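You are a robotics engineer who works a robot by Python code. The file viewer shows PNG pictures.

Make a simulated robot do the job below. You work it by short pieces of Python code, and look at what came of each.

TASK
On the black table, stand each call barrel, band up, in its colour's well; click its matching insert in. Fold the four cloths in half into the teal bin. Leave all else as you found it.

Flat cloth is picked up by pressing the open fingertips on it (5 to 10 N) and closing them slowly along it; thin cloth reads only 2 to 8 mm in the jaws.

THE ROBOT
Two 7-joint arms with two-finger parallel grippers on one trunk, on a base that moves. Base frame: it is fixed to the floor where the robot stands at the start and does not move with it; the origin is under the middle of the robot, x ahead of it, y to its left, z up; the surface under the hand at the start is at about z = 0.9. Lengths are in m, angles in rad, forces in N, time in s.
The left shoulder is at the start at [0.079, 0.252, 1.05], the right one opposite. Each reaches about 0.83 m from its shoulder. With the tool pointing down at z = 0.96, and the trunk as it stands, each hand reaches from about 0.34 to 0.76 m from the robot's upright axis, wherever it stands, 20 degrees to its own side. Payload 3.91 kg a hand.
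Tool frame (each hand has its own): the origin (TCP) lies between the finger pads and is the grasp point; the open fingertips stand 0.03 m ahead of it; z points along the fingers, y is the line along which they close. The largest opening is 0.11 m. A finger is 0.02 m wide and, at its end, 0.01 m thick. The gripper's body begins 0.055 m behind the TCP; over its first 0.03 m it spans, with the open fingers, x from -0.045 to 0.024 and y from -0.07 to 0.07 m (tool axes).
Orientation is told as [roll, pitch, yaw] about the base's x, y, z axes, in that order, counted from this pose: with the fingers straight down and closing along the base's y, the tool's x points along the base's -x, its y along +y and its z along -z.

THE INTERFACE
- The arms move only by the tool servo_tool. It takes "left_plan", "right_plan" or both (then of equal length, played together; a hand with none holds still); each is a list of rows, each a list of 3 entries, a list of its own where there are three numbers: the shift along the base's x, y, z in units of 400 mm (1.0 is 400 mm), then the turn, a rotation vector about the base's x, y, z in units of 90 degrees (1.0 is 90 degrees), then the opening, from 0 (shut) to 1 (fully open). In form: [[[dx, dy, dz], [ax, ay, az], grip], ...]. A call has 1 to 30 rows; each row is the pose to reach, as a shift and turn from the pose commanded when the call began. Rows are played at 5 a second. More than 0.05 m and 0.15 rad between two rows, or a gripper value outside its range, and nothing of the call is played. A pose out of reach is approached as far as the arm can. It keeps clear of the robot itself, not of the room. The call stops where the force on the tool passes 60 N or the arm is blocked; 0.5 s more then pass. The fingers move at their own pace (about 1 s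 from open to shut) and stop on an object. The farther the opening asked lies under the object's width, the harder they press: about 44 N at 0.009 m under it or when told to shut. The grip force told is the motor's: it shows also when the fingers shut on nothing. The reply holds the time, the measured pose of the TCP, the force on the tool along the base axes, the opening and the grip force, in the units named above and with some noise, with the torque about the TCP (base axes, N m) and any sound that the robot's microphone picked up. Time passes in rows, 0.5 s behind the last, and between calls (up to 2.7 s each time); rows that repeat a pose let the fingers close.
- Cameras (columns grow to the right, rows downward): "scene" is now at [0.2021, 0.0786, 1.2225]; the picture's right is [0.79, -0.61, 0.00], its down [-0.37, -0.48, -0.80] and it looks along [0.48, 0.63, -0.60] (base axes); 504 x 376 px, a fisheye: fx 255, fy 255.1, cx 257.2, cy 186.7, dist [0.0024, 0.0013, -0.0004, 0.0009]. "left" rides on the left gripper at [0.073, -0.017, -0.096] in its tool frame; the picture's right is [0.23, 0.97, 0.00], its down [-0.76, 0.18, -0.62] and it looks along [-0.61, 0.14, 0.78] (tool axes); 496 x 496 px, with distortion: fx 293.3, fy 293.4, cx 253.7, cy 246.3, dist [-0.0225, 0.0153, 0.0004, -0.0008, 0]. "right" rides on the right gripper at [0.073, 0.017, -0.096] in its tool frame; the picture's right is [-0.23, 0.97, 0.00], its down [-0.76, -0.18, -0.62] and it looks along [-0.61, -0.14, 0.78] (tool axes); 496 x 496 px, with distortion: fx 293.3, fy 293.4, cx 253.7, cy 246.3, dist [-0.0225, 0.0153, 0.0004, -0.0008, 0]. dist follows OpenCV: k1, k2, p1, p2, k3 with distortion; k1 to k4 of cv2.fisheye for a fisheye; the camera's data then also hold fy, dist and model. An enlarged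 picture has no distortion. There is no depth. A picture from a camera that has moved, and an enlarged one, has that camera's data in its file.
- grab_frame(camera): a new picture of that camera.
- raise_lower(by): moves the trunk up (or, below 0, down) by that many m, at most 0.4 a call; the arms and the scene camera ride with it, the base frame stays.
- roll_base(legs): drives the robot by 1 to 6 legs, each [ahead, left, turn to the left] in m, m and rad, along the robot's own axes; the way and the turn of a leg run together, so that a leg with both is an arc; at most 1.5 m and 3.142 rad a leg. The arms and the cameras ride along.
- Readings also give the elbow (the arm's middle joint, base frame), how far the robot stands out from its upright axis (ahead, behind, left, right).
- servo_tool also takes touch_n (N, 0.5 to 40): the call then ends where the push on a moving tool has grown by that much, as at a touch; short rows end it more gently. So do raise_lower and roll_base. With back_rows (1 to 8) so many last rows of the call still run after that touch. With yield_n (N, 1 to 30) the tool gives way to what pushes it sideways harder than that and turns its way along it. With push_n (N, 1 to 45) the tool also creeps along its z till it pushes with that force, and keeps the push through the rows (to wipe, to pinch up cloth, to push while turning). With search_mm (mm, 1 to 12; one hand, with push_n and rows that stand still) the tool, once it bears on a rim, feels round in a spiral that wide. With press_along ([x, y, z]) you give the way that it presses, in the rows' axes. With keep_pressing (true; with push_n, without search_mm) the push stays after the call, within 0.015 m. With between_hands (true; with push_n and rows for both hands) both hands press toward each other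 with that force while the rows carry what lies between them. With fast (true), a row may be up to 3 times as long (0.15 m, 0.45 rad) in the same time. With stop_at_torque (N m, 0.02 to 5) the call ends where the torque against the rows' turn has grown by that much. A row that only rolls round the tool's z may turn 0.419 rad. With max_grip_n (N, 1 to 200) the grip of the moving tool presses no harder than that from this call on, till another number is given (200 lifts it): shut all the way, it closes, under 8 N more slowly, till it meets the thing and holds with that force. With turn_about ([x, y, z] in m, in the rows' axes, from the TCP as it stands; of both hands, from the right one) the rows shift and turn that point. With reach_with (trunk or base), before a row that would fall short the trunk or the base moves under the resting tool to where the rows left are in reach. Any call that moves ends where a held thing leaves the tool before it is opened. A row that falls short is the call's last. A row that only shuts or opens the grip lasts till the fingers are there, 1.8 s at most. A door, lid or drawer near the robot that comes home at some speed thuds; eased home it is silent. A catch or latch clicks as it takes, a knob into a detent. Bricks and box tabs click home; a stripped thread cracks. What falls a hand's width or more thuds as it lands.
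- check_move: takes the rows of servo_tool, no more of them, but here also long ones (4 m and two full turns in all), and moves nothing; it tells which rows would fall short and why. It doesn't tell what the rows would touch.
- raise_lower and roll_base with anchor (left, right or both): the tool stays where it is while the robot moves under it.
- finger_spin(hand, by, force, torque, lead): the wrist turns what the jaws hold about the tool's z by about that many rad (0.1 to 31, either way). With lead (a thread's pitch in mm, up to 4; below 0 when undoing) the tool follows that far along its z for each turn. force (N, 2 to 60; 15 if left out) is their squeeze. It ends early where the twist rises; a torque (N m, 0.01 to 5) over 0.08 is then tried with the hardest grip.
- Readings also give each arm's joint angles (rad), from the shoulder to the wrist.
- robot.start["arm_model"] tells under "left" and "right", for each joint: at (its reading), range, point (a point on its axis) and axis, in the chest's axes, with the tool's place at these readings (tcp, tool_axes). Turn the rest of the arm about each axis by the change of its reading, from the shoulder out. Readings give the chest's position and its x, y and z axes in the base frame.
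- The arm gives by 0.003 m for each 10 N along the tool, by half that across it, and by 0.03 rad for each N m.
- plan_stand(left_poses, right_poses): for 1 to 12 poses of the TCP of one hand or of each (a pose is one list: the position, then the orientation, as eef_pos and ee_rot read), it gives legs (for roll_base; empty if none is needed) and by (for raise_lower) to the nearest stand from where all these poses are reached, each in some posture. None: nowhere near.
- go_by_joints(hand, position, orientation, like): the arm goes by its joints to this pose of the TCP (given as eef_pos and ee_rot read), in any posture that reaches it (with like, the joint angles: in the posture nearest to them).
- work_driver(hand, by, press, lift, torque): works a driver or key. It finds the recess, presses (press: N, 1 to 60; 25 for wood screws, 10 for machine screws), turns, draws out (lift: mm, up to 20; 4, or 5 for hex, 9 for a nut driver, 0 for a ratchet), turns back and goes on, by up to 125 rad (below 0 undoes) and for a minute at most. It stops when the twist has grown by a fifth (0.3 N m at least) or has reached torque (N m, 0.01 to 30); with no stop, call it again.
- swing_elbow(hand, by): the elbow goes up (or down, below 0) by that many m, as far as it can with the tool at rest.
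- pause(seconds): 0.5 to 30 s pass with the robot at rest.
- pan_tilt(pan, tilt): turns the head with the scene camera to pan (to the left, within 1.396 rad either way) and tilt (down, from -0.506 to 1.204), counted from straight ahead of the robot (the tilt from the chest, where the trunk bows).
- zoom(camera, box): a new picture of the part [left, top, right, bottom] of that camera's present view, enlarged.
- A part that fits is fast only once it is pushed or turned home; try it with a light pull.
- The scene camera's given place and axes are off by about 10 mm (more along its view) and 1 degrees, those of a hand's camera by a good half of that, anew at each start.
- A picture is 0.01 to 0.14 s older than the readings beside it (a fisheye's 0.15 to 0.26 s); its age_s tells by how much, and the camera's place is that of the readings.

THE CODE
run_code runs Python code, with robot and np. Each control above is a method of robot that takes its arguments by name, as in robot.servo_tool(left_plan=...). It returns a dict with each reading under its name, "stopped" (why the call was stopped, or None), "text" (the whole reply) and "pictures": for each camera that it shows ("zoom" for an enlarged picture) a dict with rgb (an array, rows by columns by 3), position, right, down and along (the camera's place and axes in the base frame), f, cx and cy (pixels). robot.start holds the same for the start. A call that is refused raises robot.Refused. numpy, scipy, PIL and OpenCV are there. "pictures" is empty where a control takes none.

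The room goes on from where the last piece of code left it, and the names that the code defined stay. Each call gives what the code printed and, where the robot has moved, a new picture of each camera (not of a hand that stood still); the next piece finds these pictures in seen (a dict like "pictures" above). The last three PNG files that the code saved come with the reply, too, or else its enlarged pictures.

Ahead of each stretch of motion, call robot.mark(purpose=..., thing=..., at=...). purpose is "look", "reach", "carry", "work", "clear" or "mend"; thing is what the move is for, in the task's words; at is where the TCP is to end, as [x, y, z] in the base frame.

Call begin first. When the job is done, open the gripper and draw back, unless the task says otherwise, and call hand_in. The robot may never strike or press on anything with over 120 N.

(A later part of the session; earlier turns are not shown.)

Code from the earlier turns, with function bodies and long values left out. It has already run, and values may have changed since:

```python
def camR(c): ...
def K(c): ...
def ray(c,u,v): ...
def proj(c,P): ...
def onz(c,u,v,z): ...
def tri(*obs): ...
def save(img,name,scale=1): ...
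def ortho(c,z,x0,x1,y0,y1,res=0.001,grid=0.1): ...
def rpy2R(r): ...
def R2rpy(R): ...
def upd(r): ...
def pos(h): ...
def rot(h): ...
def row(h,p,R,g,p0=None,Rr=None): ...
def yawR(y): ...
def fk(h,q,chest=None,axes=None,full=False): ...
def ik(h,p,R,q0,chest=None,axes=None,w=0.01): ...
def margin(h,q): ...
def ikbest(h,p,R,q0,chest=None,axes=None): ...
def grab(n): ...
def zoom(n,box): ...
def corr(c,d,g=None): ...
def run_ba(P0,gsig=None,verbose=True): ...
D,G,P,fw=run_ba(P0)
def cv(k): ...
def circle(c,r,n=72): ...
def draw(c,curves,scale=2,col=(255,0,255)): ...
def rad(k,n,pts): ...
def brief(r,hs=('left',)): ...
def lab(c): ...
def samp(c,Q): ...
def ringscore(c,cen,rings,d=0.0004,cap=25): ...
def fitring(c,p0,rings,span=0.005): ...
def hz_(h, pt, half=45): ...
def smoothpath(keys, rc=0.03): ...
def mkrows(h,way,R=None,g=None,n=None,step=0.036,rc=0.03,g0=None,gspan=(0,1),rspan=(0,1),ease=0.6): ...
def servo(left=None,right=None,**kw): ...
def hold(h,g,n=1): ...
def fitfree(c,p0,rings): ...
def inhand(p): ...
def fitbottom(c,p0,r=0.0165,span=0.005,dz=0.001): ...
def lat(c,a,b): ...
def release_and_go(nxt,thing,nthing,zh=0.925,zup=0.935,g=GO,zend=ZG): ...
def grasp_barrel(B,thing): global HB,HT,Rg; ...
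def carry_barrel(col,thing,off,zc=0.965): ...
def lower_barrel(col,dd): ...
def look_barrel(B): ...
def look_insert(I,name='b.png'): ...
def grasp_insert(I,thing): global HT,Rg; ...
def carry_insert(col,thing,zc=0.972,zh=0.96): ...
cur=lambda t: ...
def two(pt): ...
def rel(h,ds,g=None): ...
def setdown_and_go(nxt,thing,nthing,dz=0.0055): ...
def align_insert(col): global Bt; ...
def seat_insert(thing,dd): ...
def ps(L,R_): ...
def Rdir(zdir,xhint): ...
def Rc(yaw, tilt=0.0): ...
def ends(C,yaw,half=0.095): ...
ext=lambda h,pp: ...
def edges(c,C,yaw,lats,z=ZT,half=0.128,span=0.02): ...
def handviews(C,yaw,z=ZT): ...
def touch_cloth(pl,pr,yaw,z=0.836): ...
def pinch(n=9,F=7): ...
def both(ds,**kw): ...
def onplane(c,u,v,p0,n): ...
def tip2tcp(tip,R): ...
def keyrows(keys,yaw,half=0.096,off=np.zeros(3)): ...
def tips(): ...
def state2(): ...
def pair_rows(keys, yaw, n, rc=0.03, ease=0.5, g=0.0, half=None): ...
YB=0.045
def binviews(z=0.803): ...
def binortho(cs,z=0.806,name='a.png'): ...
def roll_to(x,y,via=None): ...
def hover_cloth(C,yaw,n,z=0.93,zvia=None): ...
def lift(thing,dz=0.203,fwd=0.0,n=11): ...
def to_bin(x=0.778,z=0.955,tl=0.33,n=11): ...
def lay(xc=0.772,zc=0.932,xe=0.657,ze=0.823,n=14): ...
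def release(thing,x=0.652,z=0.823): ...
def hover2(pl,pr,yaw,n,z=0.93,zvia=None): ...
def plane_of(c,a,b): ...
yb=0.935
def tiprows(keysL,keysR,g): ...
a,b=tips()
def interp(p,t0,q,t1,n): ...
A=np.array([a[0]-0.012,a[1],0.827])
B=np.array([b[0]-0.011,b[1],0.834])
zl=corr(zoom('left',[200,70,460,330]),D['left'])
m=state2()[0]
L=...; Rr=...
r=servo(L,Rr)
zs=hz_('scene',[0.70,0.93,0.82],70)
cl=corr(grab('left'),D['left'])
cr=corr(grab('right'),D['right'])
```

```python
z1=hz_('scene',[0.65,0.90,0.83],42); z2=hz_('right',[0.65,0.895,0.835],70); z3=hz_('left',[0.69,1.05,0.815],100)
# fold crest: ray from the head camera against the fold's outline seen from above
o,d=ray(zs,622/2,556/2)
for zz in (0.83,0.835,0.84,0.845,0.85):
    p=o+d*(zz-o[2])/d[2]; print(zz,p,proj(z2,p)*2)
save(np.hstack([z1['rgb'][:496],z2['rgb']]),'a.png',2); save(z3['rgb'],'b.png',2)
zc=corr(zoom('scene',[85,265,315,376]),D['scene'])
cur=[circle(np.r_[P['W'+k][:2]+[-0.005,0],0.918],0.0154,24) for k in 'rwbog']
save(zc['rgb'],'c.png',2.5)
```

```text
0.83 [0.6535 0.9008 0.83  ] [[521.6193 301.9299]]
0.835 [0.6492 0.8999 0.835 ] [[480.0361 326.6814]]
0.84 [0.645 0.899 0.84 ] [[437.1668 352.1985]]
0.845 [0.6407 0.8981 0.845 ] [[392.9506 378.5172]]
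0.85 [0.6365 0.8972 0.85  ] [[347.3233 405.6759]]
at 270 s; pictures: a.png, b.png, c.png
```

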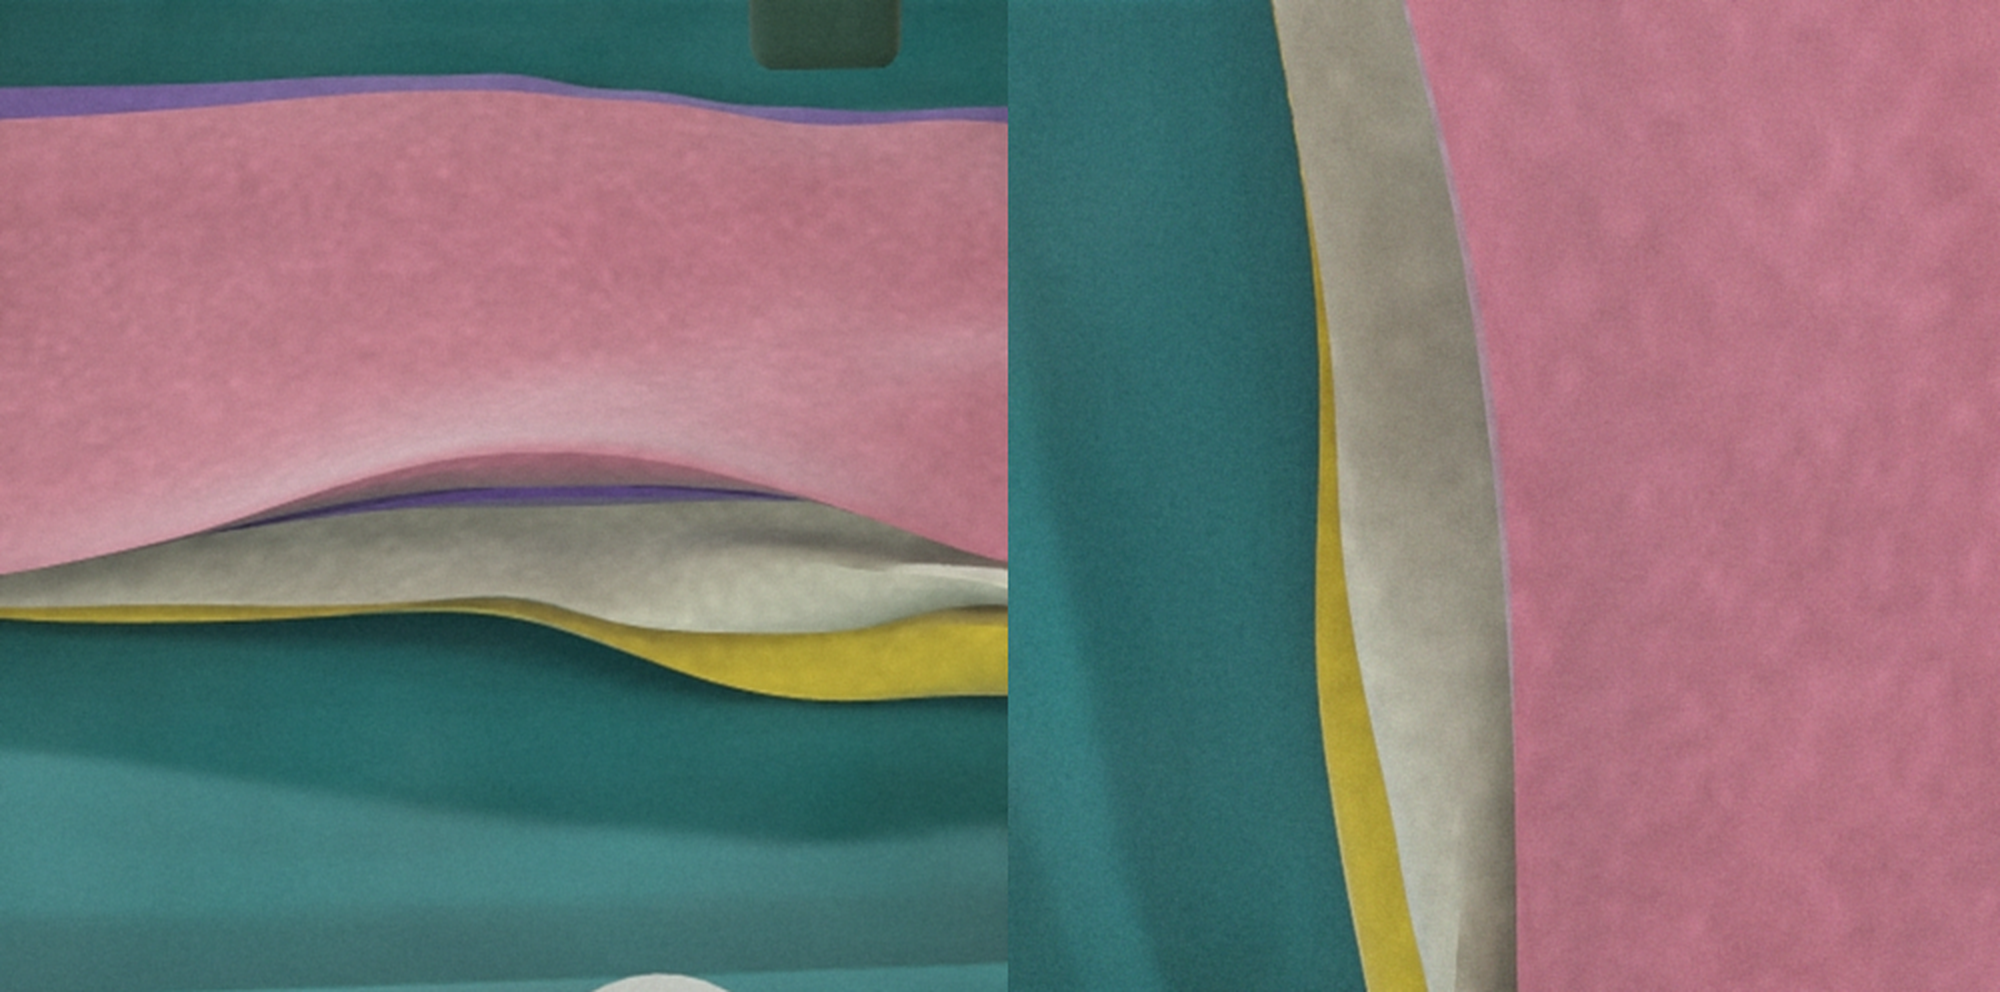

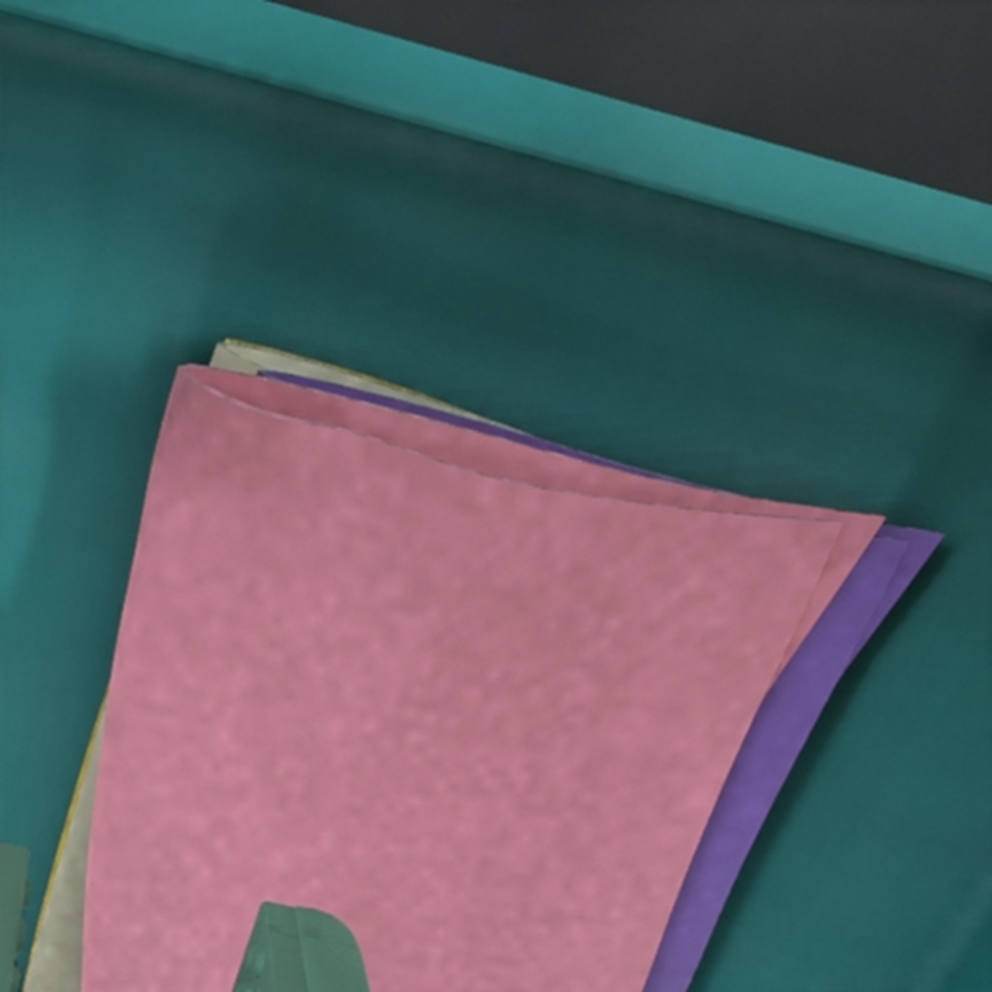

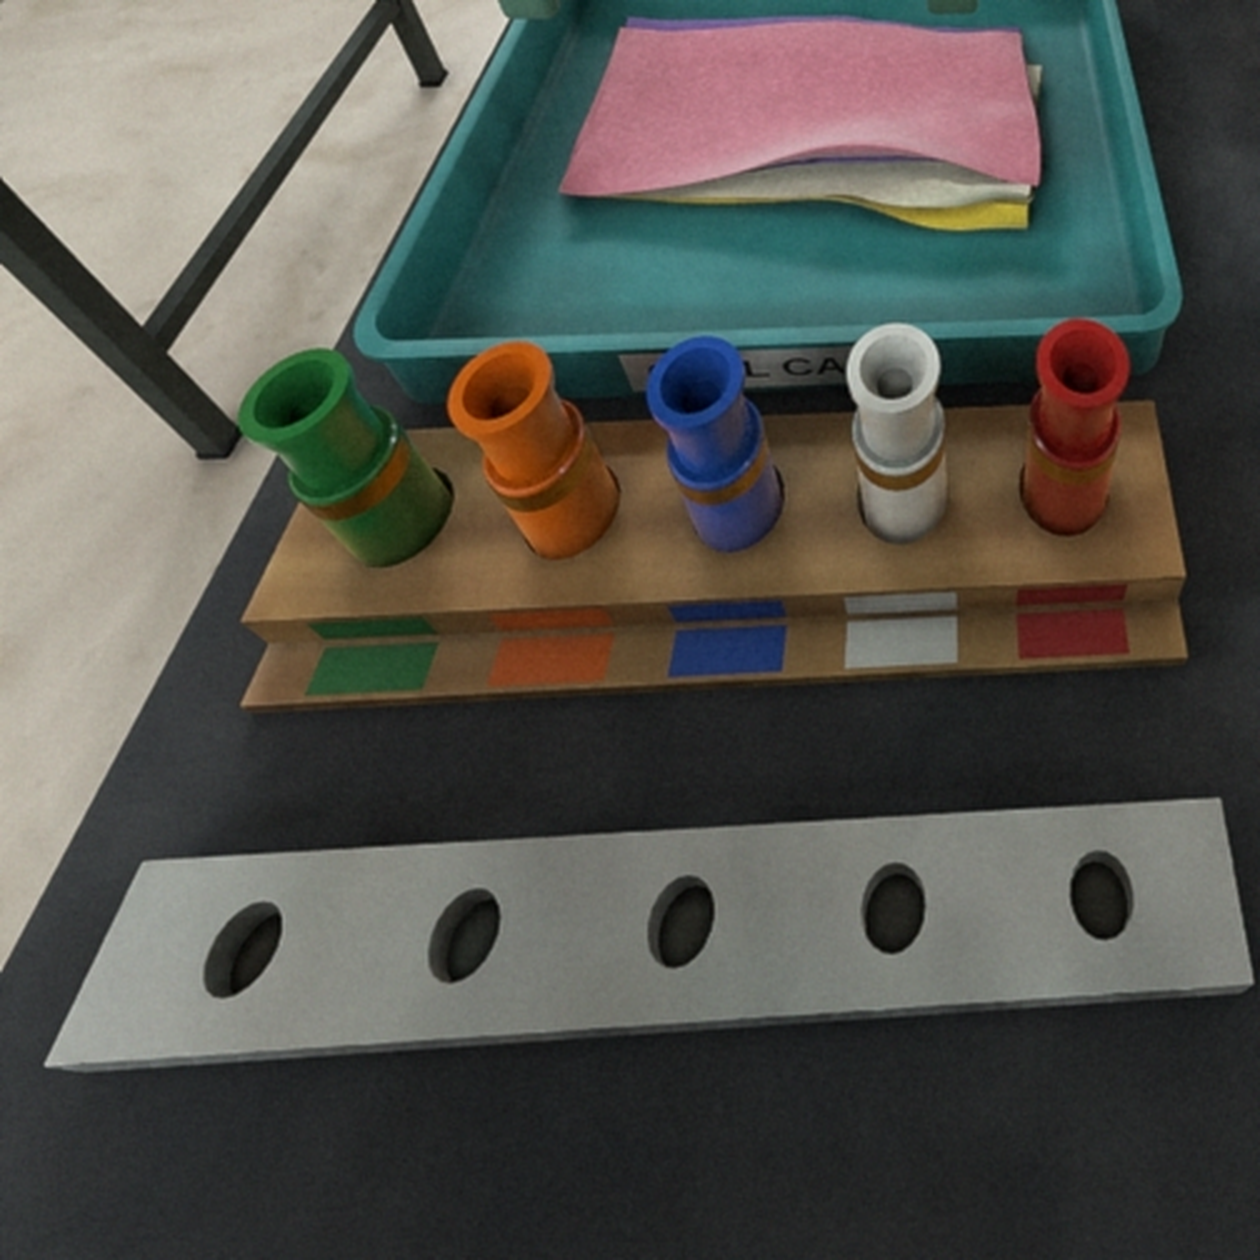

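```python
L=mkrows('left',[[0.54,1.06,1.03]],g=1.0,n=6)
Rr=mkrows('right',[[0.55,0.78,1.03]],g=1.0,n=6)
print(L);print(Rr)
print(robot.check_move(left_plan=L,right_plan=Rr)['text'])
```

```text
[[[-0.025222222222222312, 0.009638888888888753, 0.011083333333333223], [0.0, 0.0, 0.0], 0.33333333333333337], [[-0.06557777777777773, 0.02506111111111098, 0.028816666666666713], [0.0, 0.0, 0.0], 0.4666666666666667], [[-0.11349999999999999, 0.04337499999999994, 0.049875000000000336], [0.0, 0.0, 0.0], 0.6000000000000001], [[-0.16142222222222224, 0.061688888888888904, 0.0709333333333334], [0.0, 0.0, 0.0], 0.7333333333333334], [[-0.20177777777777767, 0.07711111111111113, 0.0886666666666669], [0.0, 0.0, 0.0], 0.8666666666666667], [[-0.22699999999999998, 0.08674999999999988, 0.09975000000000012], [0.0, 0.0, 0.0], 1.0]]
[[[-0.02452777777777776, -0.018138888888888927, 0.011305555555555513], [0.0, 0.0, 0.0], 0.33333333333333337], [[-0.06377222222222229, -0.047161111111111154, 0.029394444444444667], [0.0, 0.0, 0.0], 0.4666666666666667], [[-0.11037500000000006, -0.08162499999999989, 0.05087499999999995], [0.0, 0.0, 0.0], 0.6000000000000001], [[-0.15697777777777755, -0.11608888888888891, 0.07235555555555578], [0.0, 0.0, 0.0], 0.7333333333333334], [[-0.19622222222222208, -0.14511111111111114, 0.09044444444444438], [0.0, 0.0, 0.0], 0.8666666666666667], [[-0.22074999999999984, -0.16325000000000006, 0.10175000000000017], [0.0, 0.0, 0.0], 1.0]]
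every row is in reach
at 270 s; pictures: scene
```

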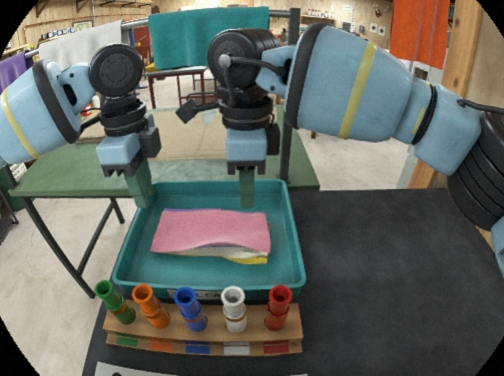

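```python
robot.mark(purpose='clear',thing='folded cloths in the teal bin',at=[0.55,0.78,1.03])
r=servo(L,Rr); brief(r,('left','right'))
img=hz_('scene',[0.56,0.93,0.84],130)
try:
    save(img,'a.png',2)
except Exception as e:
    print('save',e)
```

```text
stopped=None t=271.3
 left p=[0.5404, 1.06, 1.0301] rot=[-0.005, -0.005, -1.529] F=[-0.7, 0.2, -0.3] T=[-0.02, -0.08, 0.0] w=0.1099 gf=0.0
 right p=[0.5503, 0.7801, 1.0301] rot=[0.0, 0.003, -1.52] F=[-0.1, 0.0, -0.1] T=[0.0, 0.0, -0.01] w=0.1095 gf=0.1
  * left joints allow a turn about the tool's z of: [2.618, -3.491]
  * right joints allow a turn about the tool's z of: [3.491, -2.793]
  * stops so far: 1
save int() argument must be a string, a bytes-like object or a real number, not 'dict'
at 271 s; pictures: scene, right, left, 563_zoom.png
```

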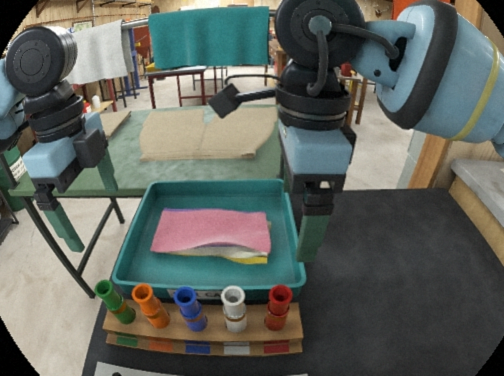

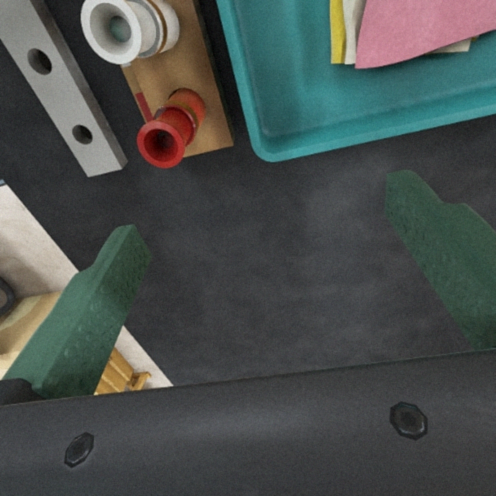

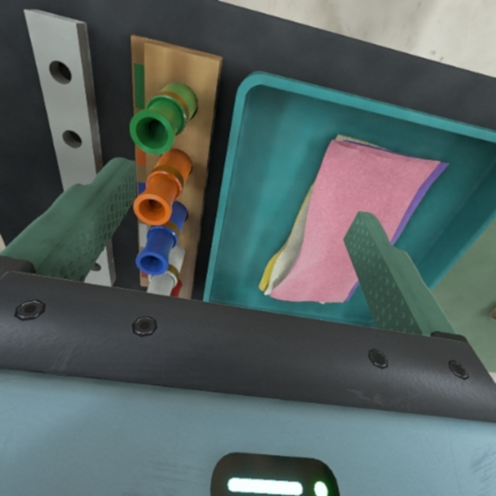

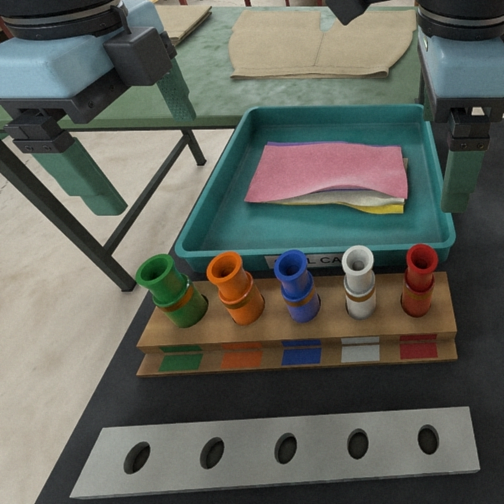

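Request:
hand_in()

```text
Handed in.
```

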